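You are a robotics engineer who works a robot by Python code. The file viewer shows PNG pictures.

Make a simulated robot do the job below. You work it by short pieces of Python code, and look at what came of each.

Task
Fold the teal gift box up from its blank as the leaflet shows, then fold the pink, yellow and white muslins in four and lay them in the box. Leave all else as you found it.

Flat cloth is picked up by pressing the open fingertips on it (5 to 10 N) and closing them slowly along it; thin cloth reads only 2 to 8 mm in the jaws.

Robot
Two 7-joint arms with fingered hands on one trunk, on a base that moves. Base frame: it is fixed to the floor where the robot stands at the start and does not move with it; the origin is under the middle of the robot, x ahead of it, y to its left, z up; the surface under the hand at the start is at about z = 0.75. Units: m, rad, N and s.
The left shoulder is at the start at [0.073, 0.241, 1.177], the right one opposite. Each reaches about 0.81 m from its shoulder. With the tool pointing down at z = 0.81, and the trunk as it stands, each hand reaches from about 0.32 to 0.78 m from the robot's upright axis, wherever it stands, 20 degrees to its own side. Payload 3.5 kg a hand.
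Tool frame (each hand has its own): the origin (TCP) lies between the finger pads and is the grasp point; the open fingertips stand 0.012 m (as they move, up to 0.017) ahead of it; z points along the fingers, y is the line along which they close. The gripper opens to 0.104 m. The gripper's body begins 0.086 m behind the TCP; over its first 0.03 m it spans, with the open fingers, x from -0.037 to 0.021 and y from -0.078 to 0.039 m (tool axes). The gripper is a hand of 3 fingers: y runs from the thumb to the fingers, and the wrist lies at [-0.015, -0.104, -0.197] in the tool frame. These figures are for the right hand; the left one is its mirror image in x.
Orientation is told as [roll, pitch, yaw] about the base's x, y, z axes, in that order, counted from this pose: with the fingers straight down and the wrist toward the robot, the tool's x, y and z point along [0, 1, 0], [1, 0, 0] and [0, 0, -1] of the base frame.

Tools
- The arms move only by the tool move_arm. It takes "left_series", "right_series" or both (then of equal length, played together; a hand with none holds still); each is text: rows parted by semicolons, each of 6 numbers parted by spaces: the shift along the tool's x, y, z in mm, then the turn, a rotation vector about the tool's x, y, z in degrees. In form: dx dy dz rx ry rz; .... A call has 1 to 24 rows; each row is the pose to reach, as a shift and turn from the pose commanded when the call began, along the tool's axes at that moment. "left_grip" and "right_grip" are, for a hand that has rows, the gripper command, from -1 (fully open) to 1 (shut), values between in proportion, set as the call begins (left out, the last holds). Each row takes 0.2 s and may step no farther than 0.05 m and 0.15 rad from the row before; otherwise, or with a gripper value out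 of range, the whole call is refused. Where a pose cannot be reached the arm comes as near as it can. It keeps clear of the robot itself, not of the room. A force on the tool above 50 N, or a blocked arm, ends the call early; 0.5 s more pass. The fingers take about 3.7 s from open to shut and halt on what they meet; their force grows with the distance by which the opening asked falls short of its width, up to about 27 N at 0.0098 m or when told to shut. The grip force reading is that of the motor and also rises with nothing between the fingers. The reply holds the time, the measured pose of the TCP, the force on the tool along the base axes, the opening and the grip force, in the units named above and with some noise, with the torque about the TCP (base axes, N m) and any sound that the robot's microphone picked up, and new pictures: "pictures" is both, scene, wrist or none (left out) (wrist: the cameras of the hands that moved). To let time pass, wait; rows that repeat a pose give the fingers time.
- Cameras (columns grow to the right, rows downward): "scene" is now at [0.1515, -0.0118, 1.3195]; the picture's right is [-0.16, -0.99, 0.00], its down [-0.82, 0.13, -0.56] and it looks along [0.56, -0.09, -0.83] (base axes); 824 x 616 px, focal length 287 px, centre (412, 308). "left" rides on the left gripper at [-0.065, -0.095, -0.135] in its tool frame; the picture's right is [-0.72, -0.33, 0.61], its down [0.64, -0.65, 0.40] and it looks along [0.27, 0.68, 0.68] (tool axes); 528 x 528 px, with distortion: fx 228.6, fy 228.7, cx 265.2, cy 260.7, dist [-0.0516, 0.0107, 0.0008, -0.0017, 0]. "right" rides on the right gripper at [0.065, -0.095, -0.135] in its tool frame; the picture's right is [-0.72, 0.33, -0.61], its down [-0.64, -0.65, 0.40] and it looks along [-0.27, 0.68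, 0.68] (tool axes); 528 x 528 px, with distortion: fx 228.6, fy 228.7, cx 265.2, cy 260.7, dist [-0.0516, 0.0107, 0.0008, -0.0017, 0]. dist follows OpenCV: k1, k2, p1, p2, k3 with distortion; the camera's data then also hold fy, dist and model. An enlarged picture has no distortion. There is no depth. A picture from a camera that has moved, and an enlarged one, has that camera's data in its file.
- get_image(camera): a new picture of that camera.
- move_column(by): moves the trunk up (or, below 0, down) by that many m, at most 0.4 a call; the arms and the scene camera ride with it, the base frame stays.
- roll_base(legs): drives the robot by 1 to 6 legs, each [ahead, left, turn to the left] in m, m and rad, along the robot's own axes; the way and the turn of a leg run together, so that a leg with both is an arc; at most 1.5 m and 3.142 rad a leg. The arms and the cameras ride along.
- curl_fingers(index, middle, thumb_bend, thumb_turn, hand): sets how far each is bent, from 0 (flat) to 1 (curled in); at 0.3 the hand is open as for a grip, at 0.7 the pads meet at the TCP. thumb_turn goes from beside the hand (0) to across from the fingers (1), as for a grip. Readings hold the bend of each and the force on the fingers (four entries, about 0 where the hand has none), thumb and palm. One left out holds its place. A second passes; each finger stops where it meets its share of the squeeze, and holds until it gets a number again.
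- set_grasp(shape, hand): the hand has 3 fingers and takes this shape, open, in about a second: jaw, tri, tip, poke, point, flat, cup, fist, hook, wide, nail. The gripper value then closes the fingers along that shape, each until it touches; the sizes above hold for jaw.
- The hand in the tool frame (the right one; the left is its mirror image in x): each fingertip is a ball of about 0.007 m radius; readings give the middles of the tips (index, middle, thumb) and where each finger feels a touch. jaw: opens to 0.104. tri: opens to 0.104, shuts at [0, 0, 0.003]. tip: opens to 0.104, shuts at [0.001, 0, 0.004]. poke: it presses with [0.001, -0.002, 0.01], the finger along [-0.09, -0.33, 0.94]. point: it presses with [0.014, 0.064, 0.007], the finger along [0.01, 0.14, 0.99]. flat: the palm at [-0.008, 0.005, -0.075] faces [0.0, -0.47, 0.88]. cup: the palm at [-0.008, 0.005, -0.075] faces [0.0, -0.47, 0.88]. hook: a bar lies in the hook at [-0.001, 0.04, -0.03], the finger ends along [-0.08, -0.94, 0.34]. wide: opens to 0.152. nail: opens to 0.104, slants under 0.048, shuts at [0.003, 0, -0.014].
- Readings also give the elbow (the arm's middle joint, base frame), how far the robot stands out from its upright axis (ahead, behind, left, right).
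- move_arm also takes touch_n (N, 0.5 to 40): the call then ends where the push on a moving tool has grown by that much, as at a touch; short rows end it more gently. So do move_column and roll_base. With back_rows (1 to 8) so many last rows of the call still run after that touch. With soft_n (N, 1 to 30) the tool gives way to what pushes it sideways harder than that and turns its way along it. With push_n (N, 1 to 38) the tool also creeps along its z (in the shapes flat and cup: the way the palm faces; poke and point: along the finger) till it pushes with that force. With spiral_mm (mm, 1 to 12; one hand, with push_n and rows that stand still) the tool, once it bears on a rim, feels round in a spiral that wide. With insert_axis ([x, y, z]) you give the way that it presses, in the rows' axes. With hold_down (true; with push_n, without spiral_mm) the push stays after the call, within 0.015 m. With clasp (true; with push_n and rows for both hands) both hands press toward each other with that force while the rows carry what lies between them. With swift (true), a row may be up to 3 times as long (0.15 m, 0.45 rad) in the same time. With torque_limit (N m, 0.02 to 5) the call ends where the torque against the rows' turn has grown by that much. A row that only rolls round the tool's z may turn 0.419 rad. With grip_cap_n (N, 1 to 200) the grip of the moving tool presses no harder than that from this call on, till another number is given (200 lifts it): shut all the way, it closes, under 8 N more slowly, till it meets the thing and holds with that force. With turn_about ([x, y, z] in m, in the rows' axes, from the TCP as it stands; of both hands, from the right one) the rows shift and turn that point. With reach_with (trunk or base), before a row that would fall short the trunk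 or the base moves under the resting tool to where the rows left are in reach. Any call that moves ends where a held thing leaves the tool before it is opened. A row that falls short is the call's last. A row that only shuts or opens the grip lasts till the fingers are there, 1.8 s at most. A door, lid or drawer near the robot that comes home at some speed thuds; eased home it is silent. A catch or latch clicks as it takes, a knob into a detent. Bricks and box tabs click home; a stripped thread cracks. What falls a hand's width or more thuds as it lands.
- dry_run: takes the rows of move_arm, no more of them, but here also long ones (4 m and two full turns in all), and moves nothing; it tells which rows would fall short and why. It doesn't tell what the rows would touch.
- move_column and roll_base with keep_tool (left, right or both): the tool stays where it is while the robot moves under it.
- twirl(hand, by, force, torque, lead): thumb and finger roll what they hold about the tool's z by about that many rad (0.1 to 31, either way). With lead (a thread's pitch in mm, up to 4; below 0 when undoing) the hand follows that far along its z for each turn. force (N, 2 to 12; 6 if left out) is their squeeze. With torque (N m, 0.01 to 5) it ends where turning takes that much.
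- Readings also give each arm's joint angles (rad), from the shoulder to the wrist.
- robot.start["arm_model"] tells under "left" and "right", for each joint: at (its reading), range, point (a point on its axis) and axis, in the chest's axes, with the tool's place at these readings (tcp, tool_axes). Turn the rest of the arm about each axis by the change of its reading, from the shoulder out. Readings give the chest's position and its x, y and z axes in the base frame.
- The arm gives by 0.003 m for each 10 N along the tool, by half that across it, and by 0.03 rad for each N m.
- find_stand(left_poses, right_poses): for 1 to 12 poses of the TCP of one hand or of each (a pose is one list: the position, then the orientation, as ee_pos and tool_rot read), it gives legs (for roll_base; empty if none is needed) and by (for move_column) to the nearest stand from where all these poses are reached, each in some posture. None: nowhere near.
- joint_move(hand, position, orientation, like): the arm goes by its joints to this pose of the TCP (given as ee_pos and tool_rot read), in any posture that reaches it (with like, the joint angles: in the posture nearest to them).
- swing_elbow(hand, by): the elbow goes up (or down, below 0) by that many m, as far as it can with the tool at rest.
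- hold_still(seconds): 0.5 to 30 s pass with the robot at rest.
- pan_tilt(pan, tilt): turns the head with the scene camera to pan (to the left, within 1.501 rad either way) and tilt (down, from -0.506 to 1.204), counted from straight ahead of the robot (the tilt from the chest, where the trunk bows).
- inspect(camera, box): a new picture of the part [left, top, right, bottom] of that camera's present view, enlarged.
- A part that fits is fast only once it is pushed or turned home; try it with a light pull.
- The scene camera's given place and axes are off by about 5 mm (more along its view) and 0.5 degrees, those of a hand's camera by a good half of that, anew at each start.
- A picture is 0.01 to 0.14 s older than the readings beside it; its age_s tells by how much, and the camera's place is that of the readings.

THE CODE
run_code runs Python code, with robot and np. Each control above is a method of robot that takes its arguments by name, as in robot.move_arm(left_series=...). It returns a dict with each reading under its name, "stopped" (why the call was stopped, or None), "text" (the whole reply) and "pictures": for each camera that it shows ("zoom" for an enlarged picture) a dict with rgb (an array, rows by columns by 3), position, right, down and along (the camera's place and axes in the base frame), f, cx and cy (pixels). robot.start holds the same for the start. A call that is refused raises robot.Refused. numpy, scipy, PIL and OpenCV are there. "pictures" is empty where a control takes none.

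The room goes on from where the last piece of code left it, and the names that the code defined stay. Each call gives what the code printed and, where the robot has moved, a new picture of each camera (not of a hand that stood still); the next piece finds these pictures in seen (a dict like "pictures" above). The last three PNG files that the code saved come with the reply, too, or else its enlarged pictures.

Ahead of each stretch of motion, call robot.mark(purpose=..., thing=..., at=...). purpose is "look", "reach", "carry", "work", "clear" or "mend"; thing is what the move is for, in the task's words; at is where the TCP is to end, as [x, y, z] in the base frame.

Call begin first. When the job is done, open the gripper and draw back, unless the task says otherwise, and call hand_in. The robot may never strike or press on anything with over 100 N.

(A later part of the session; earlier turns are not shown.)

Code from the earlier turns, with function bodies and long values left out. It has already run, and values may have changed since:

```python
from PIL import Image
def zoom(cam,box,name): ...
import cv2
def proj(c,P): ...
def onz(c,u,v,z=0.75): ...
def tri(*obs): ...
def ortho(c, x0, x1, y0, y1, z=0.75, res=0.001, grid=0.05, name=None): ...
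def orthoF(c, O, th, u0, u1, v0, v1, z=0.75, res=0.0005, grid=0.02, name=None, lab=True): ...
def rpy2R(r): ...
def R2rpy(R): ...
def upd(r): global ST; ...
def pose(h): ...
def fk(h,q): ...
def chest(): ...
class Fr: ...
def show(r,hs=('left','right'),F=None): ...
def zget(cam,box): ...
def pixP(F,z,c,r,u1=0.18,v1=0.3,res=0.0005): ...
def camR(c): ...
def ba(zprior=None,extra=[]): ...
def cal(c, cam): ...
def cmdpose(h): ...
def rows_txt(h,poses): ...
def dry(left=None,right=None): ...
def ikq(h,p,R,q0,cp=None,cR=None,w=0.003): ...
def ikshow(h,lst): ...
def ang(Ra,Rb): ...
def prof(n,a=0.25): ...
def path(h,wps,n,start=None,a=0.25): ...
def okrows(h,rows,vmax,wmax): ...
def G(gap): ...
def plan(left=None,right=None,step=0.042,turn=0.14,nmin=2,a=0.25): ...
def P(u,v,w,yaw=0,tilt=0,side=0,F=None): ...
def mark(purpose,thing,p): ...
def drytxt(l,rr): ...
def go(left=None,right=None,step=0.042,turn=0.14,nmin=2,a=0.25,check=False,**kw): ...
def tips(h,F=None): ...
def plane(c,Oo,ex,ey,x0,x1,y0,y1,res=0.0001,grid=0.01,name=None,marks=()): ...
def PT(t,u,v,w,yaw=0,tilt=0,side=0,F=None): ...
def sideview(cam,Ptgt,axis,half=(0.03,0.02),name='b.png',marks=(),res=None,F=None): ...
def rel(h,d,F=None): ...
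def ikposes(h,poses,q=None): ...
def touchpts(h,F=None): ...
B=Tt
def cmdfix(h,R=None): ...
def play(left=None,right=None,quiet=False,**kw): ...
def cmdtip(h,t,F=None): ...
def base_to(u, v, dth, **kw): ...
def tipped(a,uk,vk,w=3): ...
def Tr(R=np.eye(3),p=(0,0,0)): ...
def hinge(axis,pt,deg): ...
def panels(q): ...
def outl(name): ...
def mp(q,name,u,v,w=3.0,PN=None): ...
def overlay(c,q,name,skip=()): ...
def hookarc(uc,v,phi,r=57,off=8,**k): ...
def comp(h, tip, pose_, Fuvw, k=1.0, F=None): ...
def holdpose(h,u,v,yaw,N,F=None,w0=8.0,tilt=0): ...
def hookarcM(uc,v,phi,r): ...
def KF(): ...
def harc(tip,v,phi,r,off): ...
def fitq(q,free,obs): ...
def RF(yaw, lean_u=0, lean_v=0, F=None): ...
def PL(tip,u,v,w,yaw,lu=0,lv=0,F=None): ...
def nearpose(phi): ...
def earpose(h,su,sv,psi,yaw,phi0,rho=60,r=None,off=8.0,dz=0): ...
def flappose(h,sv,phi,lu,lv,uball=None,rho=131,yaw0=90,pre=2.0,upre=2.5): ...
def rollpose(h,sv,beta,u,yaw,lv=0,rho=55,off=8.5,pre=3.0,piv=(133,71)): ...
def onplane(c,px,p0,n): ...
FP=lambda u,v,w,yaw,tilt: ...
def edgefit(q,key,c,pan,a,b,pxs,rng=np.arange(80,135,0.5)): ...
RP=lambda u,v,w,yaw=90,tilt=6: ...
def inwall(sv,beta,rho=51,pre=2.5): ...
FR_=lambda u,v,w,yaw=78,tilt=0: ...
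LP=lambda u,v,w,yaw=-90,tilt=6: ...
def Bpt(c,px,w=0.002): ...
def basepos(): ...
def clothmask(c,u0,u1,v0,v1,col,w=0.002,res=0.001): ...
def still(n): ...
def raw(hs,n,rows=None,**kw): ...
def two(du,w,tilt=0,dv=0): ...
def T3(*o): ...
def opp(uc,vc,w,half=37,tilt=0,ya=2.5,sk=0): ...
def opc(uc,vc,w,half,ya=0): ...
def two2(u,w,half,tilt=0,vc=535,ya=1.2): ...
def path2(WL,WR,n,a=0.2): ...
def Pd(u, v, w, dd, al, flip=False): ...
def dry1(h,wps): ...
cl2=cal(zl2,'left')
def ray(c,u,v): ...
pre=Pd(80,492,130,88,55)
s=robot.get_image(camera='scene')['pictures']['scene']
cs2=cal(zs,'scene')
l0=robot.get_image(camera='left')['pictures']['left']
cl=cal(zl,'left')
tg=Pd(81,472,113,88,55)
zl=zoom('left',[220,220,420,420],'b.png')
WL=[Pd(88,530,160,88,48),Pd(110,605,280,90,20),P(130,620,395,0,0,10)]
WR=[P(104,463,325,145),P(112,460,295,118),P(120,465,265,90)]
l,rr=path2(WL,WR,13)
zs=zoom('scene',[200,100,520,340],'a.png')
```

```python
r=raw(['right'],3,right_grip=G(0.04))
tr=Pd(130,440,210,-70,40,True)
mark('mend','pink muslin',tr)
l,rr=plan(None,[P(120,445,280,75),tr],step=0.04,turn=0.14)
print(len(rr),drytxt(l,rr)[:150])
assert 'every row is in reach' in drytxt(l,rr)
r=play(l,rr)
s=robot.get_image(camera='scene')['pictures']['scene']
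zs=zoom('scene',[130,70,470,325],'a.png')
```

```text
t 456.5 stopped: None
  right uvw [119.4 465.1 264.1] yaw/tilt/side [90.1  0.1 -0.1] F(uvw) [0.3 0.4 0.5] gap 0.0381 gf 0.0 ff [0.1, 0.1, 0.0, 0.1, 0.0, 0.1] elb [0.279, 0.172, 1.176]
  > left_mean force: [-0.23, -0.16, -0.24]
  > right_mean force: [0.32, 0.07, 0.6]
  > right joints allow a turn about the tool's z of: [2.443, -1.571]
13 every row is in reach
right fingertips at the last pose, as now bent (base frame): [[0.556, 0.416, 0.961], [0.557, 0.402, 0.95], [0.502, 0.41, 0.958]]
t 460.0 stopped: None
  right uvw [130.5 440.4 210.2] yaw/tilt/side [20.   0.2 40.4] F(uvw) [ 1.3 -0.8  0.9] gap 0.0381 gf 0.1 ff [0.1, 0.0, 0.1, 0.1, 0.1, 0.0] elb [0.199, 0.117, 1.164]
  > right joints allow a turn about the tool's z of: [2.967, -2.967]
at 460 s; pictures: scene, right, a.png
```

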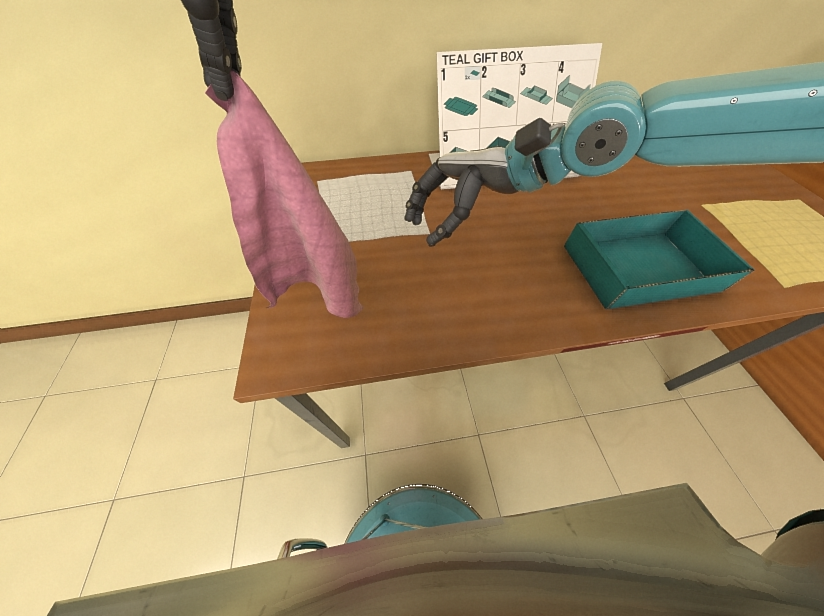

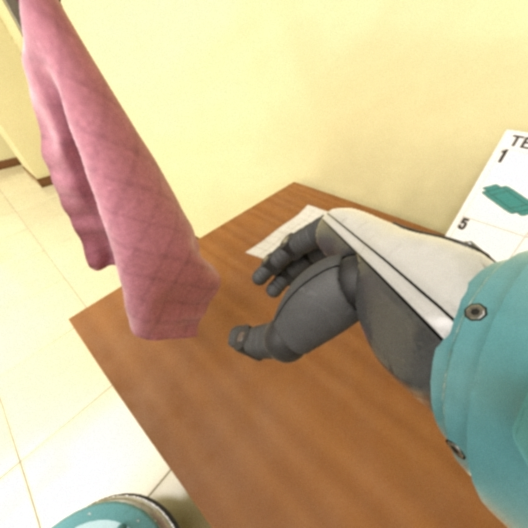

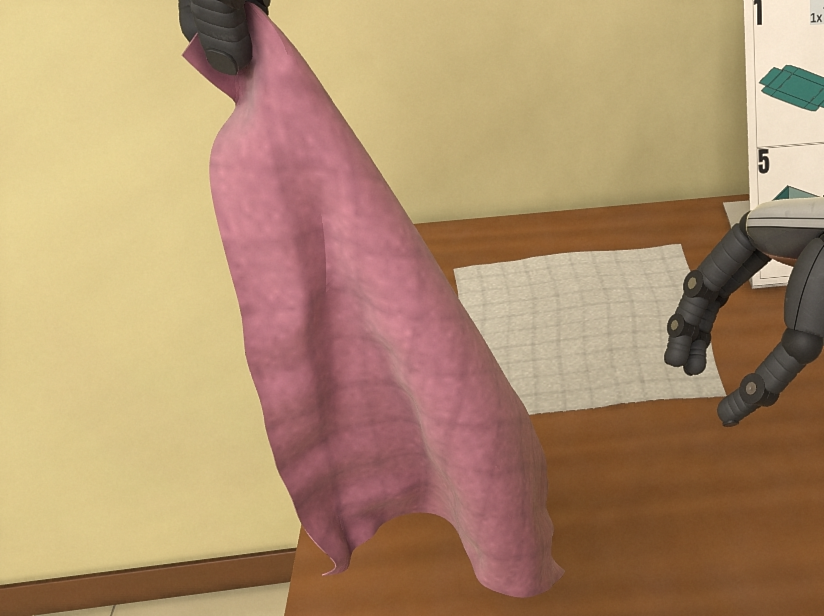

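```python
s=robot.get_image(camera='scene')['pictures']['scene']
zs=zoom('scene',[235,220,385,332],'a.png'); zs['parent']=s; cs2=cal(zs,'scene')
r0=robot.get_image(camera='right')['pictures']['right']
zr=zoom('right',[70,190,240,360],'b.png'); zr['parent']=r0; cr=cal(zr,'right')
l0=robot.get_image(camera='left')['pictures']['left']
zl=zoom('left',[240,240,440,440],'c.png'); zl['parent']=l0; cl=cal(zl,'left')
```

```text
at 465 s; pictures: a.png, b.png, c.png
```

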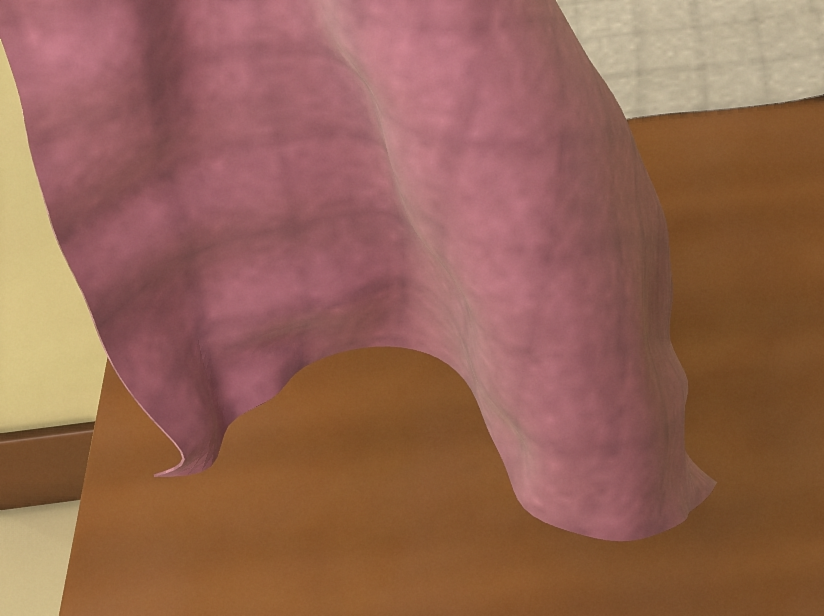

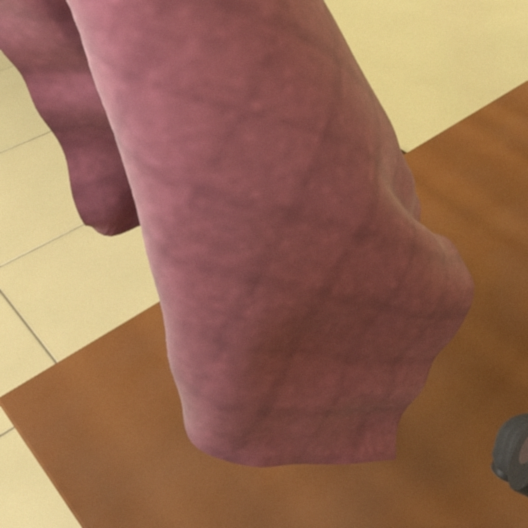

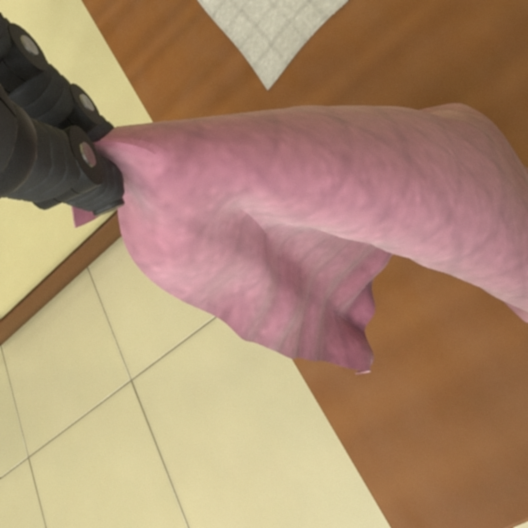

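```python
print('C',T3((cs2,716,483),(cr,395,459)),'D',T3((cs2,154,475),(cl,357,373)))
tl=P(120,590,405,-118,0,10)
mark('mend','pink muslin',tl)
l=path('left',[tl],18)
print(okrows('left',l,.05,.15),drytxt(l,None)[:250])
assert 'every row is in reach' in drytxt(l,None)
r=play(l,None)
s=robot.get_image(camera='scene')['pictures']['scene']
zs=zoom('scene',[160,130,440,340],'a.png'); zs['parent']=s; cs2=cal(zs,'scene')
r0=robot.get_image(camera='right')['pictures']['right']
zr=zoom('right',[30,110,290,370],'b.png'); zr['parent']=r0; cr=cal(zr,'right')
```

```text
C (array([113.6, 545.5,  47.3]), array([1.3, 1.3])) D (array([ 87.4, 692.8, 125.3]), array([1.1, 1.1]))
True every row is in reach
left fingertips at the last pose, as now bent (base frame): [[0.562, 0.552, 1.149], [0.574, 0.541, 1.152], [0.573, 0.555, 1.151]]
t 468.5 stopped: None
  left uvw [119.1 588.9 404.8] yaw/tilt/side [-117.9    0.1   10. ] F(uvw) [ 0.7  1.3 -1.5] gap 0.0 gf 11.7 ff [0.0, 0.0, 0.1, 0.0, 0.0, 0.0] elb [0.538, 0.836, 1.178]
  > left joints allow a turn about the tool's z of: [0.524, -4.014]
at 470 s; pictures: scene, left, a.png, b.png
```

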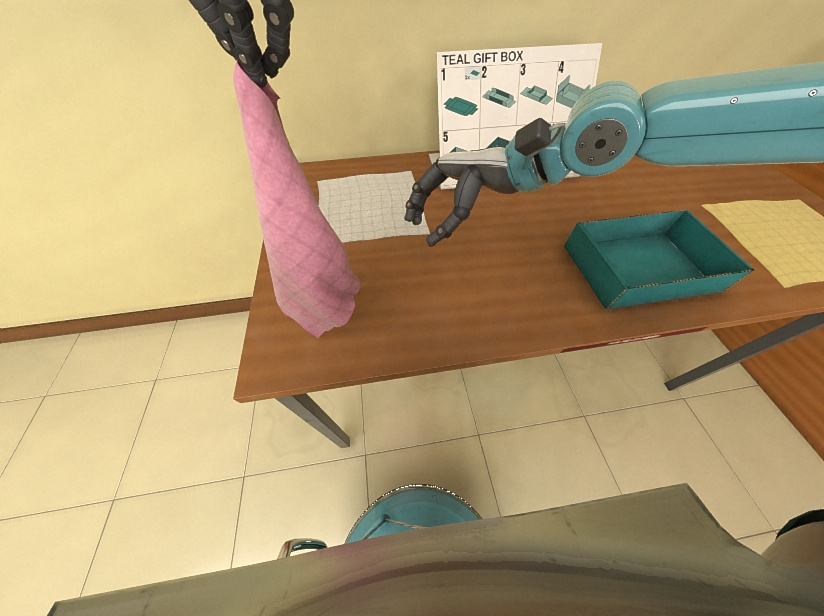

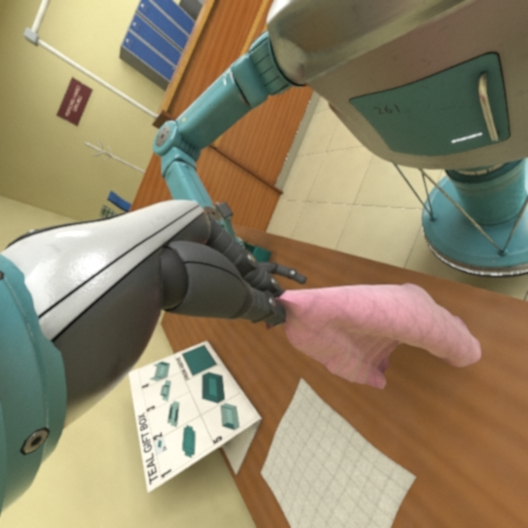

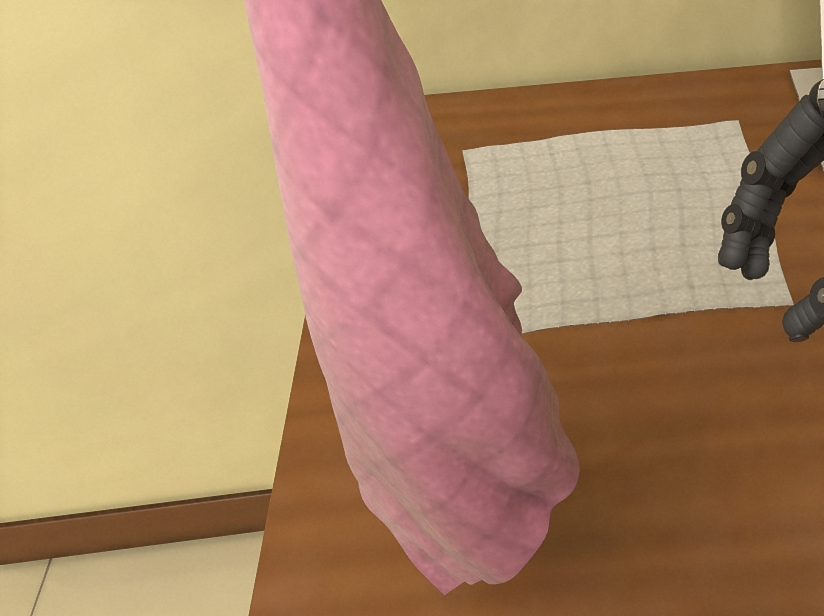

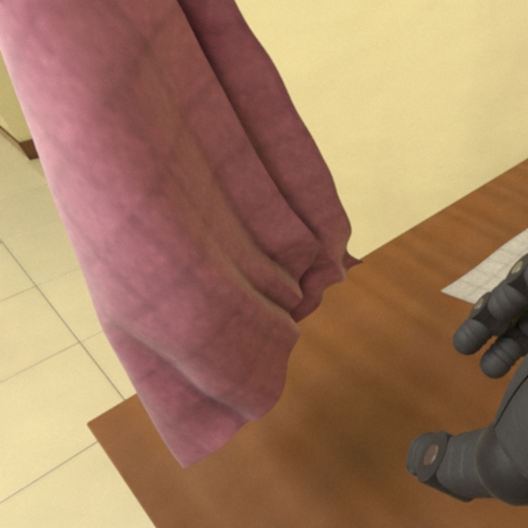

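```python
zr=zoom('right',[140,205,230,295],'b.png'); zr['parent']=r0; cr2=cal(zr,'right')
l0=robot.get_image(camera='left')['pictures']['left']
zl=zoom('left',[290,240,490,440],'c.png'); zl['parent']=l0; cl=cal(zl,'left')
zs=zoom('scene',[290,210,380,278],'a.png'); zs['parent']=s; cs3=cal(zs,'scene')
Bp=pose('left')[0]
for px in[(320,250),(302,300),(362,262)]:
    d=ray(cr,*px);o=cr['position']
    for t in np.arange(0.26,0.40,0.02):
        p=o+t*d;print(px,np.round(B.inv(p)*1000),int(np.linalg.norm(p-Bp)*1000),np.round(proj(cs3,p[None])[0]),np.round(proj(cl,p[None])[0]))
```

```text
(320, 250) [151. 560. 212.] 197 [442. 133.] [149. 255.]
(320, 250) [159. 575. 201.] 208 [365. 167.] [177. 283.]
(320, 250) [166. 590. 189.] 220 [293. 199.] [206. 312.]
(320, 250) [174. 605. 178.] 233 [225. 230.] [236. 342.]
(320, 250) [181. 619. 167.] 247 [161. 258.] [266. 373.]
(320, 250) [189. 634. 156.] 262 [ 99. 286.] [298. 405.]
(320, 250) [197. 649. 145.] 278 [ 41. 312.] [330. 437.]
(320, 250) [204. 664. 133.] 294 [-14. 336.] [364. 471.]
(302, 300) [130. 555. 193.] 215 [504. 311.] [171. 218.]
(302, 300) [136. 569. 180.] 226 [431. 352.] [200. 242.]
(302, 300) [142. 583. 167.] 238 [363. 392.] [229. 266.]
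(302, 300) [148. 598. 155.] 251 [298. 429.] [259. 290.]
(302, 300) [153. 612. 142.] 265 [236. 464.] [289. 315.]
(302, 300) [159. 626. 130.] 280 [178. 498.] [320. 341.]
(302, 300) [165. 641. 117.] 296 [123. 529.] [351. 367.]
(302, 300) [171. 655. 104.] 312 [ 71. 559.] [383. 394.]
(362, 262) [166. 545. 203.] 212 [548. 111.] [125. 264.]
(362, 262) [174. 558. 191.] 223 [479. 142.] [149. 292.]
(362, 262) [183. 572. 179.] 235 [415. 172.] [173. 319.]
(362, 262) [192. 585. 167.] 248 [354. 200.] [198. 348.]
(362, 262) [200. 599. 155.] 262 [297. 226.] [224. 377.]
(362, 262) [209. 612. 143.] 277 [243. 251.] [250. 406.]
(362, 262) [218. 626. 131.] 293 [191. 275.] [277. 436.]
(362, 262) [226. 639. 119.] 309 [142. 298.] [304. 467.]
at 471 s; pictures: b.png, c.png, a.png
```

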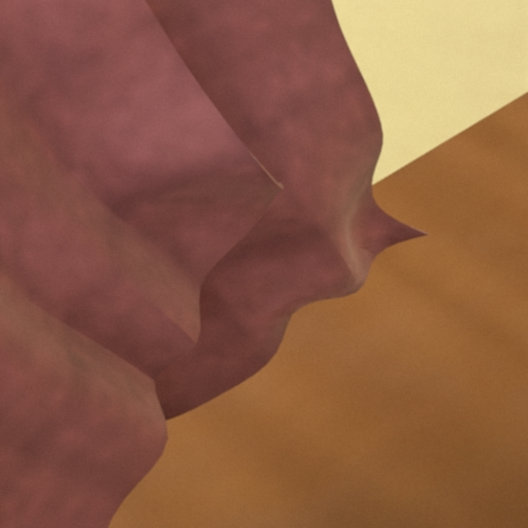

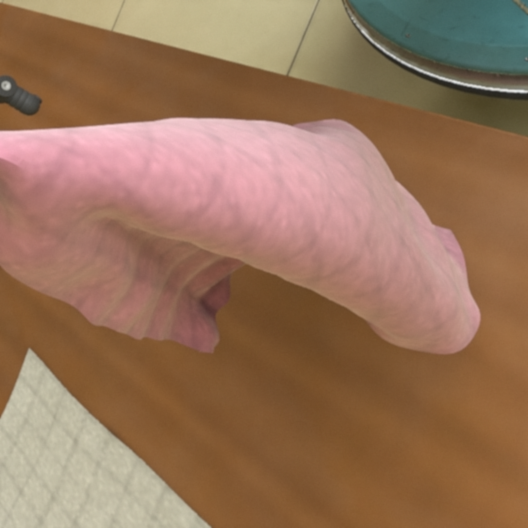

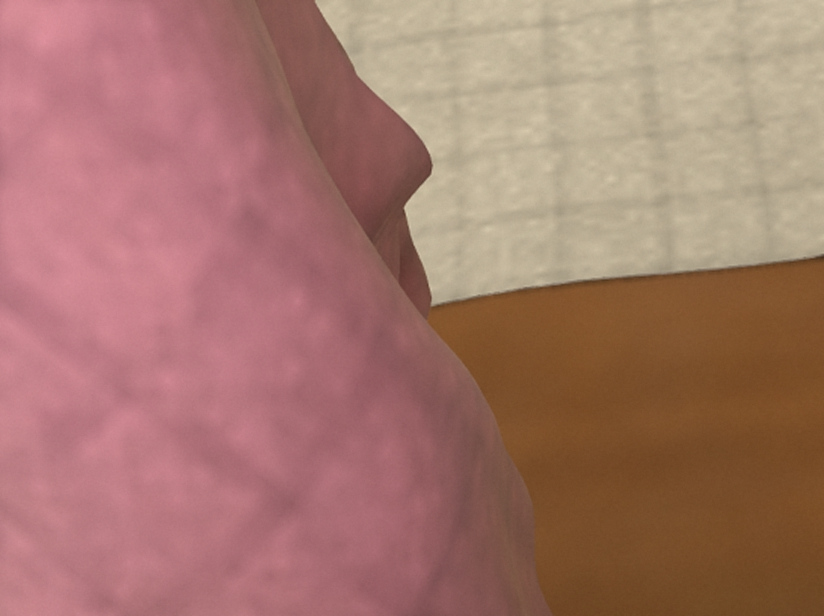

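```python
s=robot.get_image(camera='scene')['pictures']['scene']
r0=robot.get_image(camera='right')['pictures']['right']
zr=zoom('right',[30,110,290,370],'a.png'); zr['parent']=r0; cr=cal(zr,'right')
print('D',T3((cr2,427,235),(cl,213,352)))
print('bump',T3((cr2,383,140),(cs3,432,165)),T3((cr2,283,187),(cs3,432,165)),T3((cr2,360,290),(cs3,430,300)),T3((cr2,200,340),(cs3,430,300)),T3((cr2,200,285),(cs3,432,165)))
for px in[(283,187),(200,340),(165,420)]:
    d=ray(cr2,*px);o=cr2['position']
    for t in np.arange(0.30,0.42,0.02):
        p=o+t*d;print(px,np.round(B.inv(p)*1000),int(np.linalg.norm(p-Bp)*1000),np.round(proj(cs3,p[None])[0]),np.round(proj(cl,p[None])[0]))
print(B.inv(cr2['position']),B.inv(cl['position']))
```

```text
D (array([197.3, 585.1, 147.6]), array([3.2, 3.2]))
bump (array([181.3, 568.9, 188.1]), array([5.5, 5.5])) (array([156.2, 563.7, 200.7]), array([0.8, 0.8])) (array([172.5, 573.3, 157.3]), array([1., 1.])) (array([132.8, 563.8, 185.5]), array([7., 7.])) (array([134.8, 556.9, 206.8]), array([10.4, 10.4]))
(283, 187) [167. 585. 183.] 226 [333. 222.] [202. 308.]
(283, 187) [175. 599. 172.] 239 [268. 253.] [230. 336.]
(283, 187) [182. 613. 160.] 254 [205. 282.] [260. 366.]
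(283, 187) [190. 628. 148.] 268 [147. 309.] [290. 396.]
(283, 187) [197. 642. 137.] 284 [ 91. 336.] [320. 427.]
(283, 187) [205. 657. 125.] 300 [ 37. 360.] [352. 459.]
(200, 340) [137. 581. 162.] 243 [385. 431.] [231. 256.]
(200, 340) [142. 595. 149.] 256 [322. 470.] [260. 280.]
(200, 340) [148. 609. 136.] 270 [262. 506.] [290. 304.]
(200, 340) [154. 623. 123.] 285 [205. 541.] [321. 328.]
(200, 340) [159. 637. 110.] 301 [150. 574.] [352. 352.]
(200, 340) [165. 651.  97.] 316 [ 99. 605.] [383. 378.]
(165, 420) [122. 577. 152.] 252 [423. 530.] [241. 232.]
(165, 420) [127. 590. 139.] 266 [361. 572.] [270. 252.]
(165, 420) [132. 604. 125.] 280 [302. 612.] [299. 274.]
(165, 420) [136. 618. 111.] 295 [247. 650.] [329. 295.]
(165, 420) [141. 632.  98.] 310 [194. 686.] [360. 317.]
(165, 420) [146. 646.  84.] 326 [143. 720.] [390. 339.]
[0.0527 0.3685 0.357 ] [0.0884 0.7102 0.5227]
at 471 s; pictures: a.png
```

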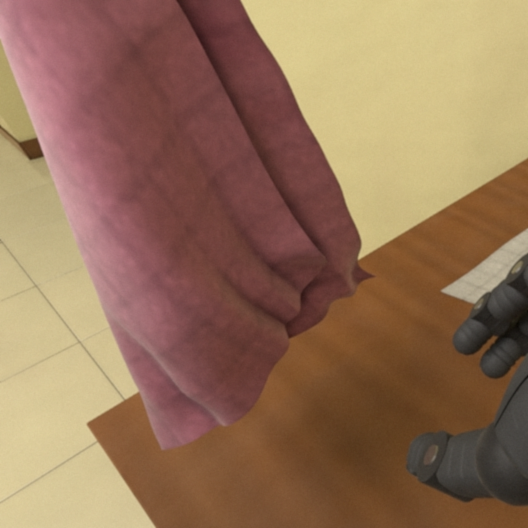

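```python
r=upd(robot.hold_still(seconds=1.5))
def snap(cam,box,name=None):
    p=robot.get_image(camera=cam)['pictures'][cam]
    z=zoom(cam,box,name) if name else zget(cam,box)
    z['parent']=p;return cal(z,cam)
cr2=snap('right',[120,195,230,305],'b.png');cl=snap('left',[290,240,490,440],'c.png');cs3=snap('scene',[270,200,390,290],'a.png')
```

```text
at 472 s; pictures: scene, b.png, c.png, a.png
```

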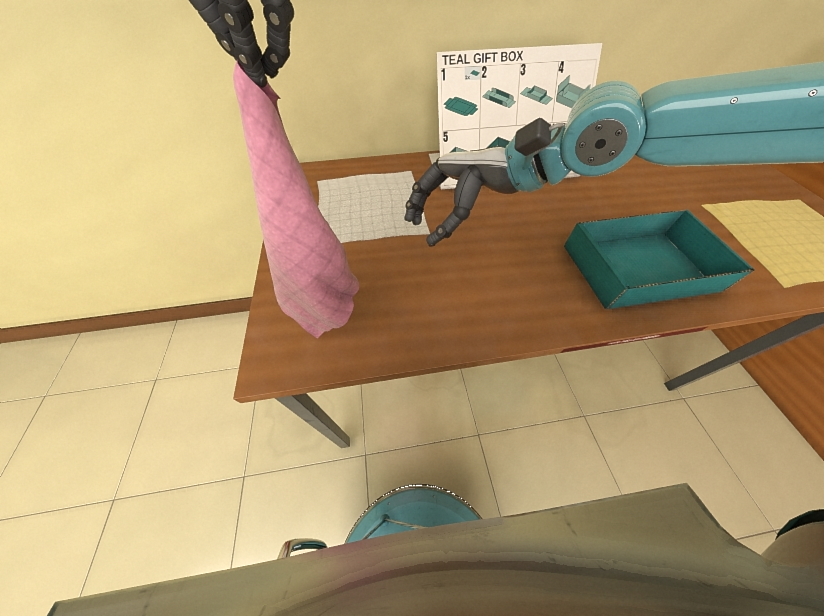

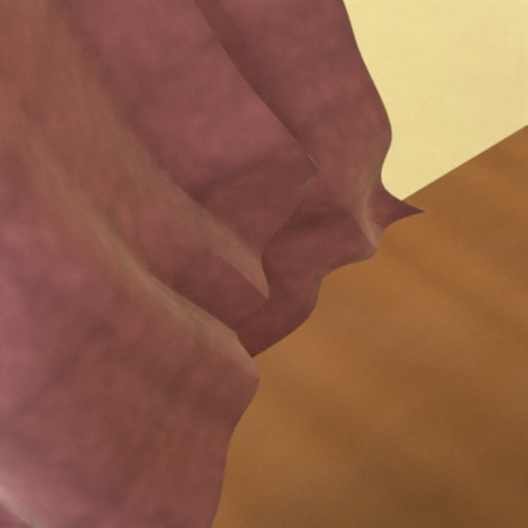

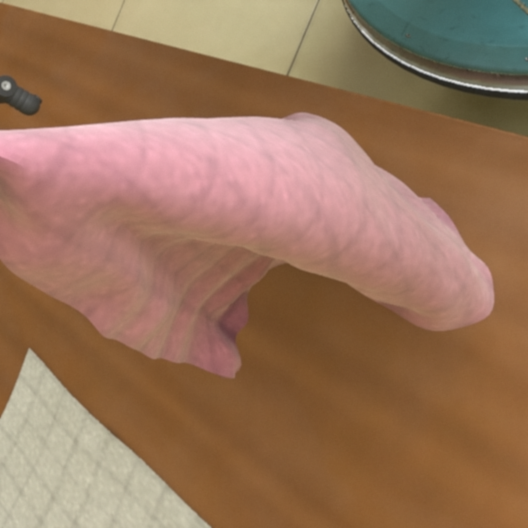

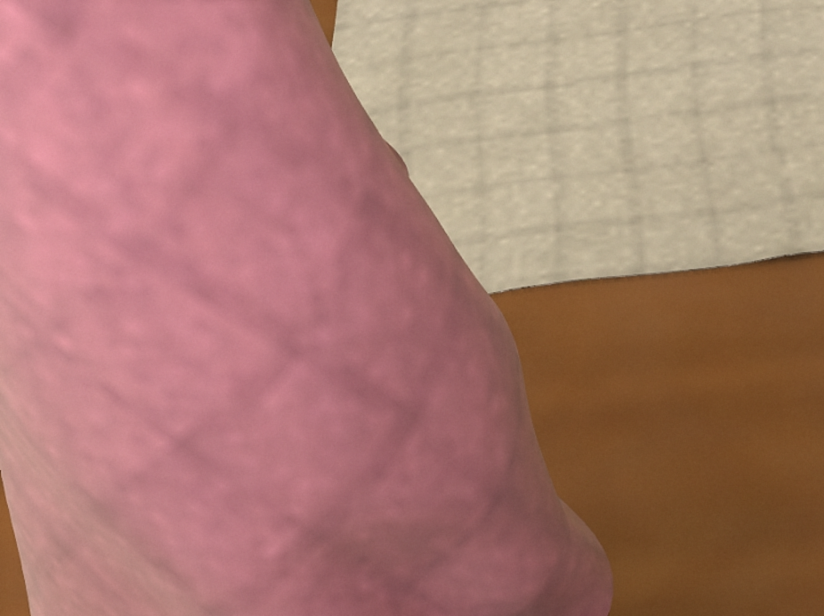

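```python
print('D',T3((cr2,423,212),(cl,236,378)))
for a in[(75,545,400,-145),(75,545,400,-155),(90,520,400,-160),(60,560,400,-150)]:
    print(a,dry1('left',[P(*a,0,10)]))
for dd,al in[(0,40),(0,50),(-15,50),(-30,50),(15,40),(15,30)]:
    print(dd,al,dry1('right',[Pd(190,470,180,(dd-70)/2,al,True),Pd(150,514,145,dd,al,True)]))
```

```text
D (array([202.1, 601. , 148. ]), array([3.2, 3.2]))
(75, 545, 400, -145) every row is in reach
(75, 545, 400, -155) every row is in reach
(90, 520, 400, -160) every row is in reach
(60, 560, 400, -150) every row is in reach
0 40 right hand would fall short: row 2 (row 2: the arm is stretched; short by 0.008 m and 0.07 rad; the last pose is in reach with the trunk moved by -0.15 m; with reach_with the robot looks for a place from which the rows are in reach)
0 50 right hand would fall short: row 2 (row 2: the arm is stretched; short by 0.034 m and 0.314 rad; the last pose is in reach with the trunk moved by -0.1 m; with reach_with the robot looks for a place from which the rows are in reach)
-15 50 every row is in reach
-30 50 every row is in reach
15 40 right hand would fall short: row 2 (row 2: the arm is stretched; short by 0.04 m and 0.436 rad; the last pose is in reach with the trunk moved by -0.1 m; with reach_with the robot looks for a place from which the rows are in reach)
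15 30 right hand would fall short: row 2 (row 2: the arm is stretched; short by 0.012 m and 0.14 rad; the last pose is in reach with the trunk moved by -0.05 m; with reach_with the robot looks for a place from which the rows are in reach)
at 472 s; pictures: scene
```

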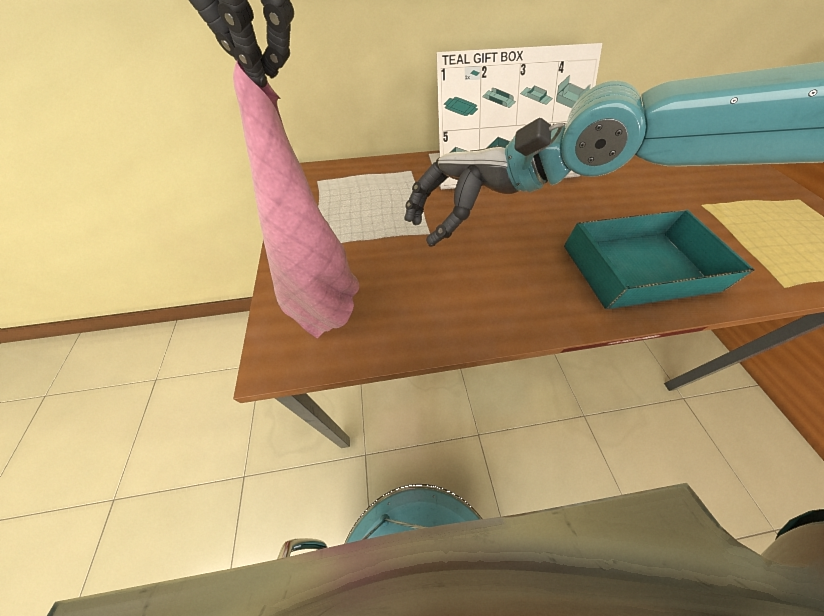

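```python
tl=P(85,545,400,-160,0,10);tr=Pd(205,455,185,-28,48,True)
mark('mend','pink muslin',tr)
l=path('left',[tl],12,a=0.45);rr=path('right',[Pd(180,425,205,-50,45,True),tr],12)
print(okrows('left',l,.05,.15),okrows('right',rr,.05,.15),drytxt(l,rr)[:250])
assert 'every row is in reach' in drytxt(l,rr)
r=play(l,rr)
r=upd(robot.hold_still(seconds=1.0))
cr=snap('right',[60,170,300,410],'b.png');cl=snap('left',[290,240,490,440],'c.png');cs=snap('scene',[290,180,490,330],'a.png')
```

```text
True True every row is in reach
left fingertips at the last pose, as now bent (base frame): [[0.519, 0.526, 1.145], [0.516, 0.51, 1.148], [0.526, 0.517, 1.147]]
right fingertips at the last pose, as now bent (base frame): [[0.62, 0.421, 0.937], [0.628, 0.412, 
t 474.9 stopped: None
  left uvw [ 84.1 545.1 399.5] yaw/tilt/side [-159.8   -0.     9.9] F(uvw) [ 0.4  1.  -1.9] gap 0.0 gf 11.9 ff [0.0, 0.0, 0.1, 0.0, 0.0, 0.0] elb [0.514, 0.762, 1.213]
  right uvw [205.3 455.6 185.6] yaw/tilt/side [61.9  0.3 48. ] F(uvw) [ 1.8 -0.2  0.5] gap 0.0381 gf 0.1 ff [0.0, 0.1, 0.0, 0.1, 0.0, 0.0] elb [0.361, 0.269, 1.072]
  > left joints allow a turn about the tool's z of: [0.0, -4.712]
  > right joints allow a turn about the tool's z of: [1.745, 0.0]
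at 477 s; pictures: scene, right, left, b.png, c.png, a.png
```

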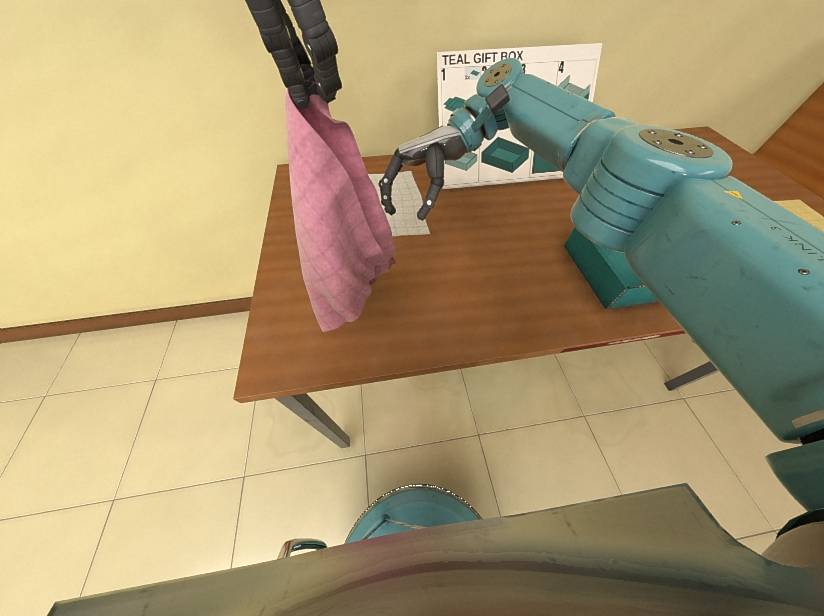

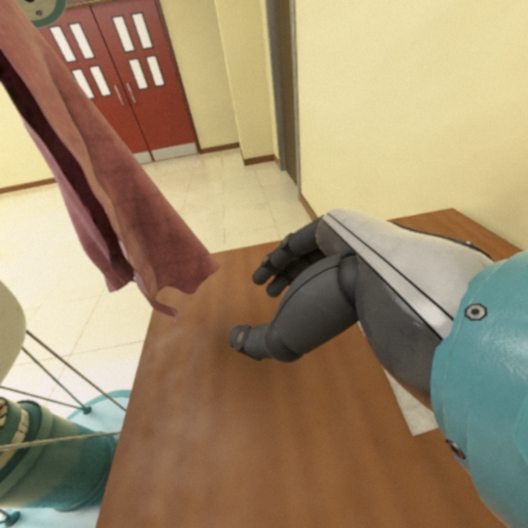

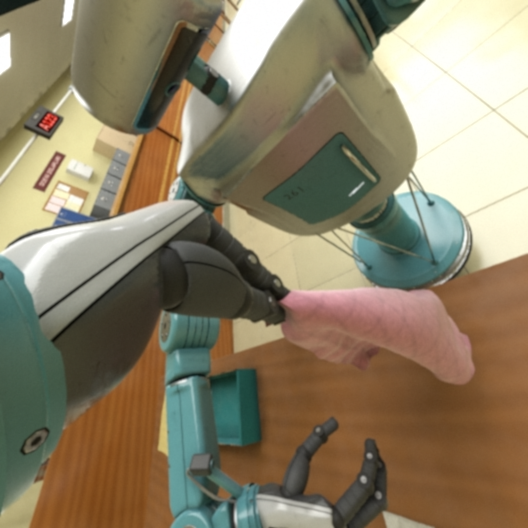

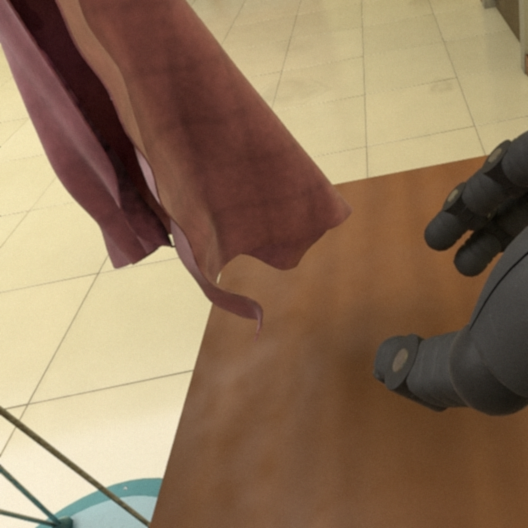

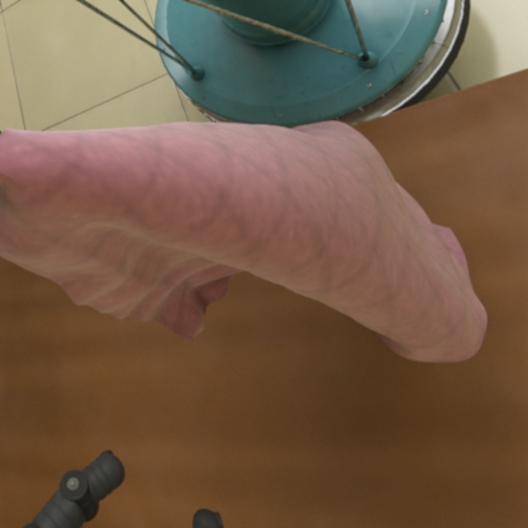

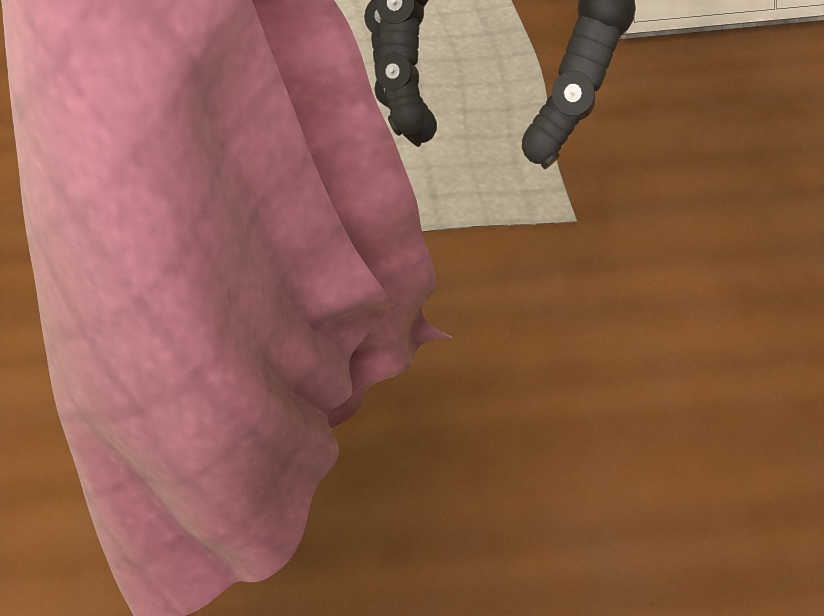

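```python
print('D',T3((cs,451,337),(cr,258,340)),T3((cs,451,337),(cl,193,340)),T3((cr,258,340),(cl,193,340)))
print('k',T3((cs,420,315),(cr,262,307)),T3((cs,410,365),(cr,215,300)),T3((cs,435,275),(cr,185,262)),T3((cs,435,275),(cr,215,300)))
print('A',T3((cs,388,300),(cr,172,240)),T3((cs,388,300),(cr,117,267)))
ims=[]
for i in range(3):
    c=snap('scene',[350,220,430,300]);c2=snap('right',[110,230,230,350])
    ims.append(np.vstack([cv2.resize(c['rgb'],(400,400)),cv2.resize(c2['rgb'],(400,400))]))
    if i<2: r=upd(robot.hold_still(seconds=0.5))
Image.fromarray(np.hstack(ims)).save('a.png')
```

```text
D (array([123.3, 476.7, 148.5]), array([0.5, 0.5])) (array([132. , 478.6, 137.7]), array([2.7, 2.7])) (array([126.2, 481.4, 143.3]), array([5.6, 5.6]))
k (array([127.3, 487.5, 158. ]), array([0.9, 0.9])) (array([103.6, 495.3, 158.2]), array([0.7, 0.7])) (array([110.7, 483.4, 195.3]), array([1., 1.])) (array([120. , 478.6, 182. ]), array([4., 4.]))
A (array([100.9, 500.2, 194.7]), array([0.1, 0.1])) (array([ 87.7, 493.9, 200.5]), array([8.2, 8.2]))
at 480 s; pictures: scene, a.png
```

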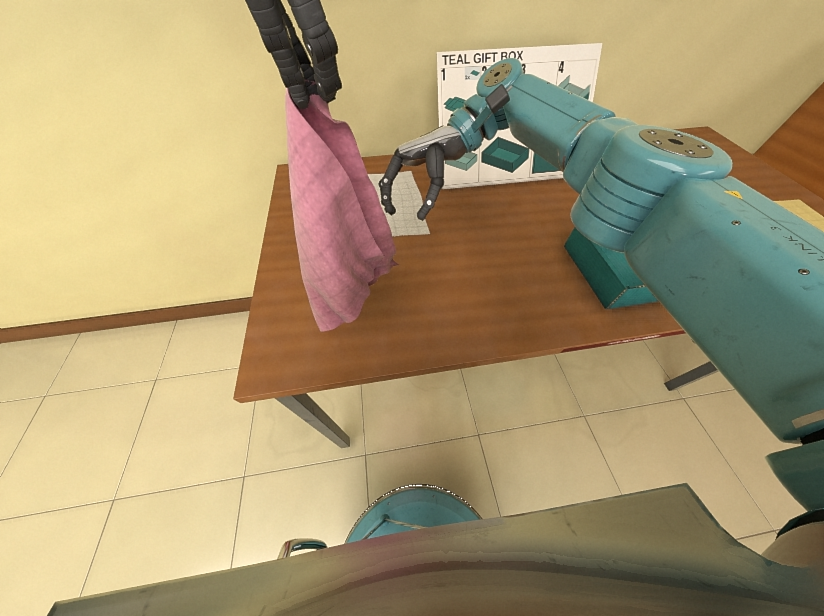

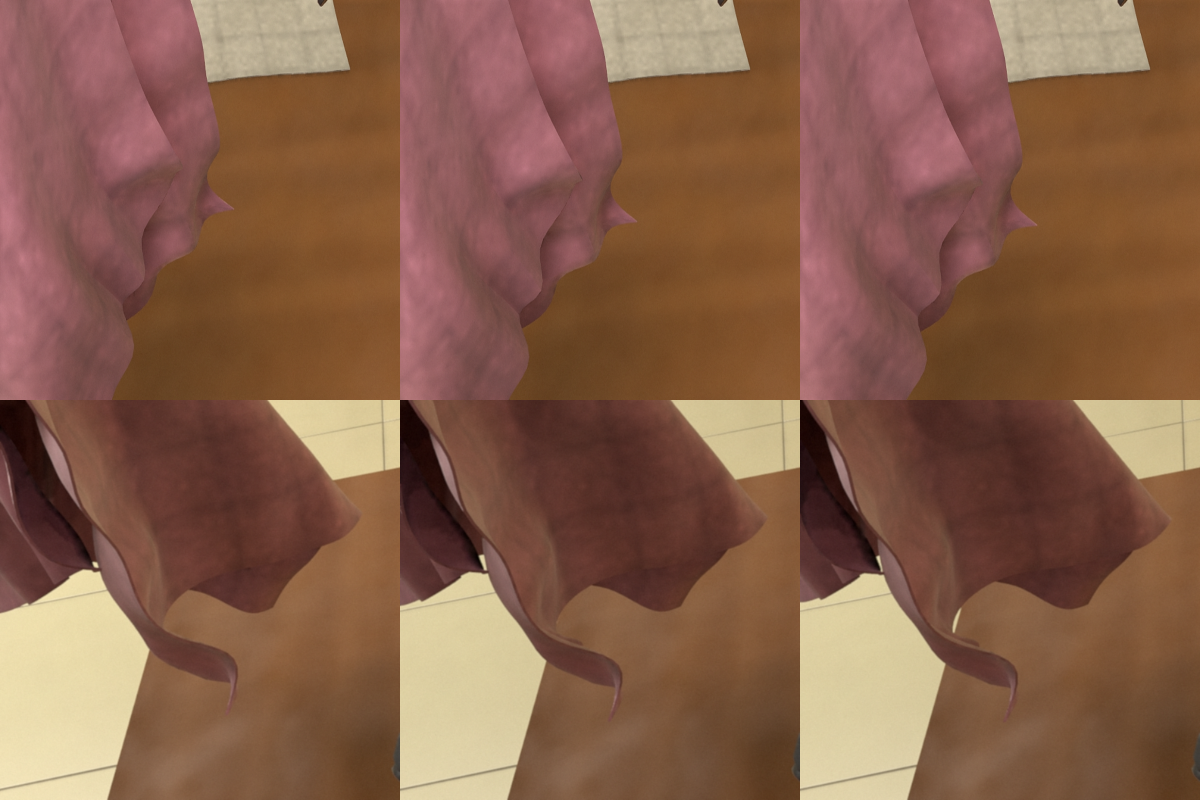

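```python
tg=Pd(114,487,167,-22,46,True)
mark('mend','pink muslin',tg)
l,rr=plan(None,[Pd(150,472,190,-24,46,True),tg],step=0.022,turn=0.1)
assert 'every row is in reach' in drytxt(l,rr)
r=play(l,rr,right_grip=G(0.028))
print(tips('right').round())
cr=snap('right',[150,220,330,400],'b.png');cl=snap('left',[290,280,450,440],'c.png');cs=snap('scene',[330,210,450,300],'a.png')
```

```text
t 481.6 stopped: None
  right uvw [114.  488.  167.1] yaw/tilt/side [67.7  0.2 45.7] F(uvw) [2.1 0.2 0.6] gap 0.026 gf 0.0 ff [0.0, 0.0, 0.0, 0.0, 0.0, 0.0] elb [0.309, 0.1911, 1.053]
  > right joints allow a turn about the tool's z of: [2.443, -0.873]
[[115. 509. 168.]
 [127. 506. 157.]
 [104. 470. 164.]]
at 482 s; pictures: scene, right, b.png, c.png, a.png
```

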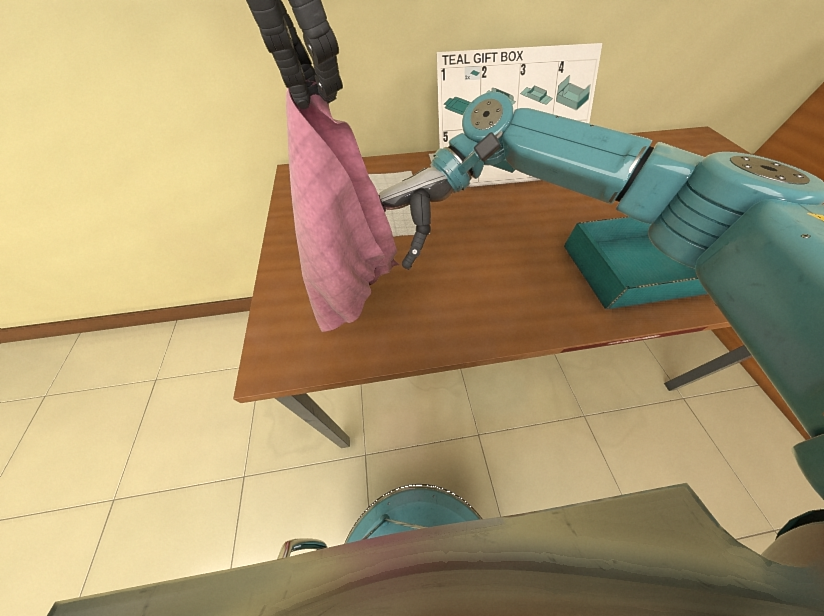

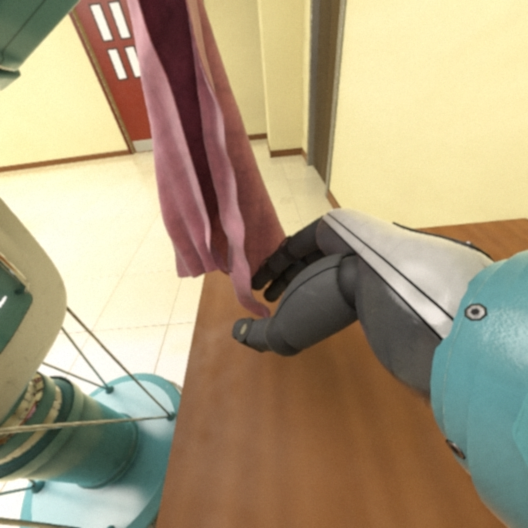

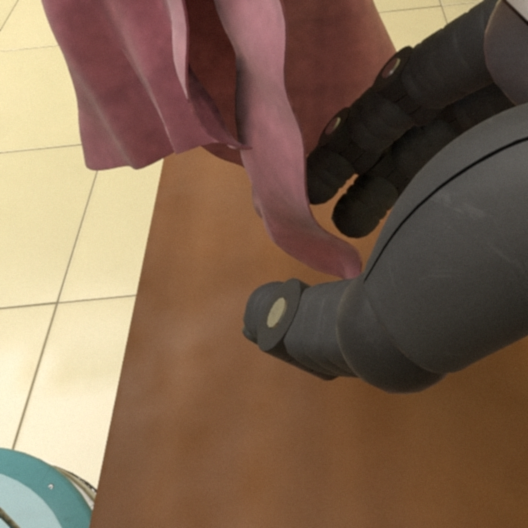

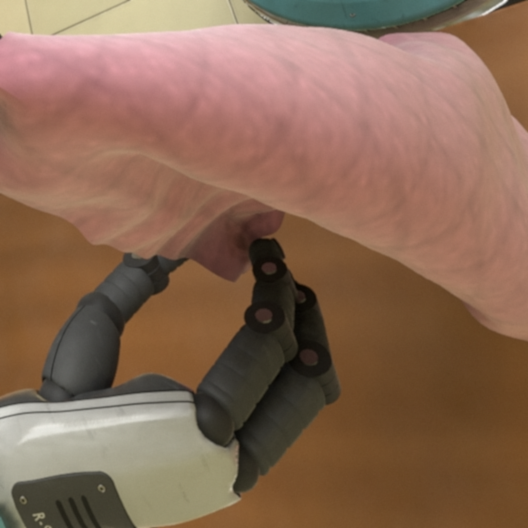

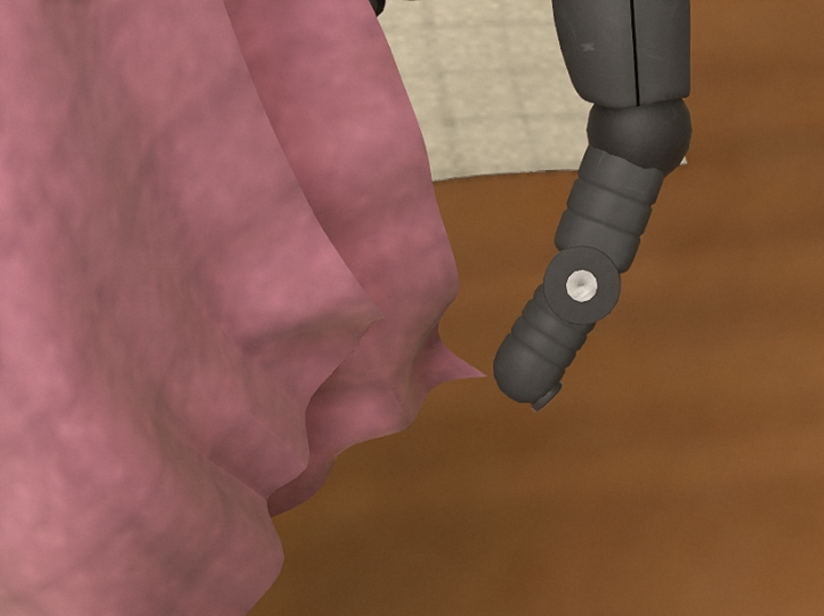

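```python
r=raw(['right'],2,rows='0 0 3 0 0 0;0 0 4 0 0 0',right_grip=1,grip_cap_n=12)
r=raw(['right'],2)
print(tips('right').round())
cr=snap('right',[150,220,330,400],'b.png');cl=snap('left',[290,280,450,440],'c.png');cs=snap('scene',[330,210,450,300],'a.png')
```

```text
t 483.1 stopped: None
  right uvw [112.2 488.3 164.5] yaw/tilt/side [67.7  0.2 45.7] F(uvw) [ 2.1 -0.2  0.5] gap 0.004 gf 0.1 ff [0.0, 0.1, 0.0, 0.1, 0.0, 0.0] elb [0.308, 0.19, 1.051]
  > right joints allow a turn about the tool's z of: [2.618, -0.873]
t 483.9 stopped: None
  right uvw [112.3 488.4 164.6] yaw/tilt/side [67.7  0.2 45.7] F(uvw) [ 2.3 -0.2  0.6] gap 0.0 gf 11.9 ff [0.0, 0.1, 0.0, 0.1, 0.1, 0.0] elb [0.308, 0.19, 1.051]
  > left_mean force: [0.99, 0.4, -1.7]
  > right_mean force: [2.05, -0.78, 0.55]
  > right joints allow a turn about the tool's z of: [2.618, -0.873]
[[107. 494. 166.]
 [118. 488. 153.]
 [107. 480. 162.]]
at 485 s; pictures: scene, right, b.png, c.png, a.png
```

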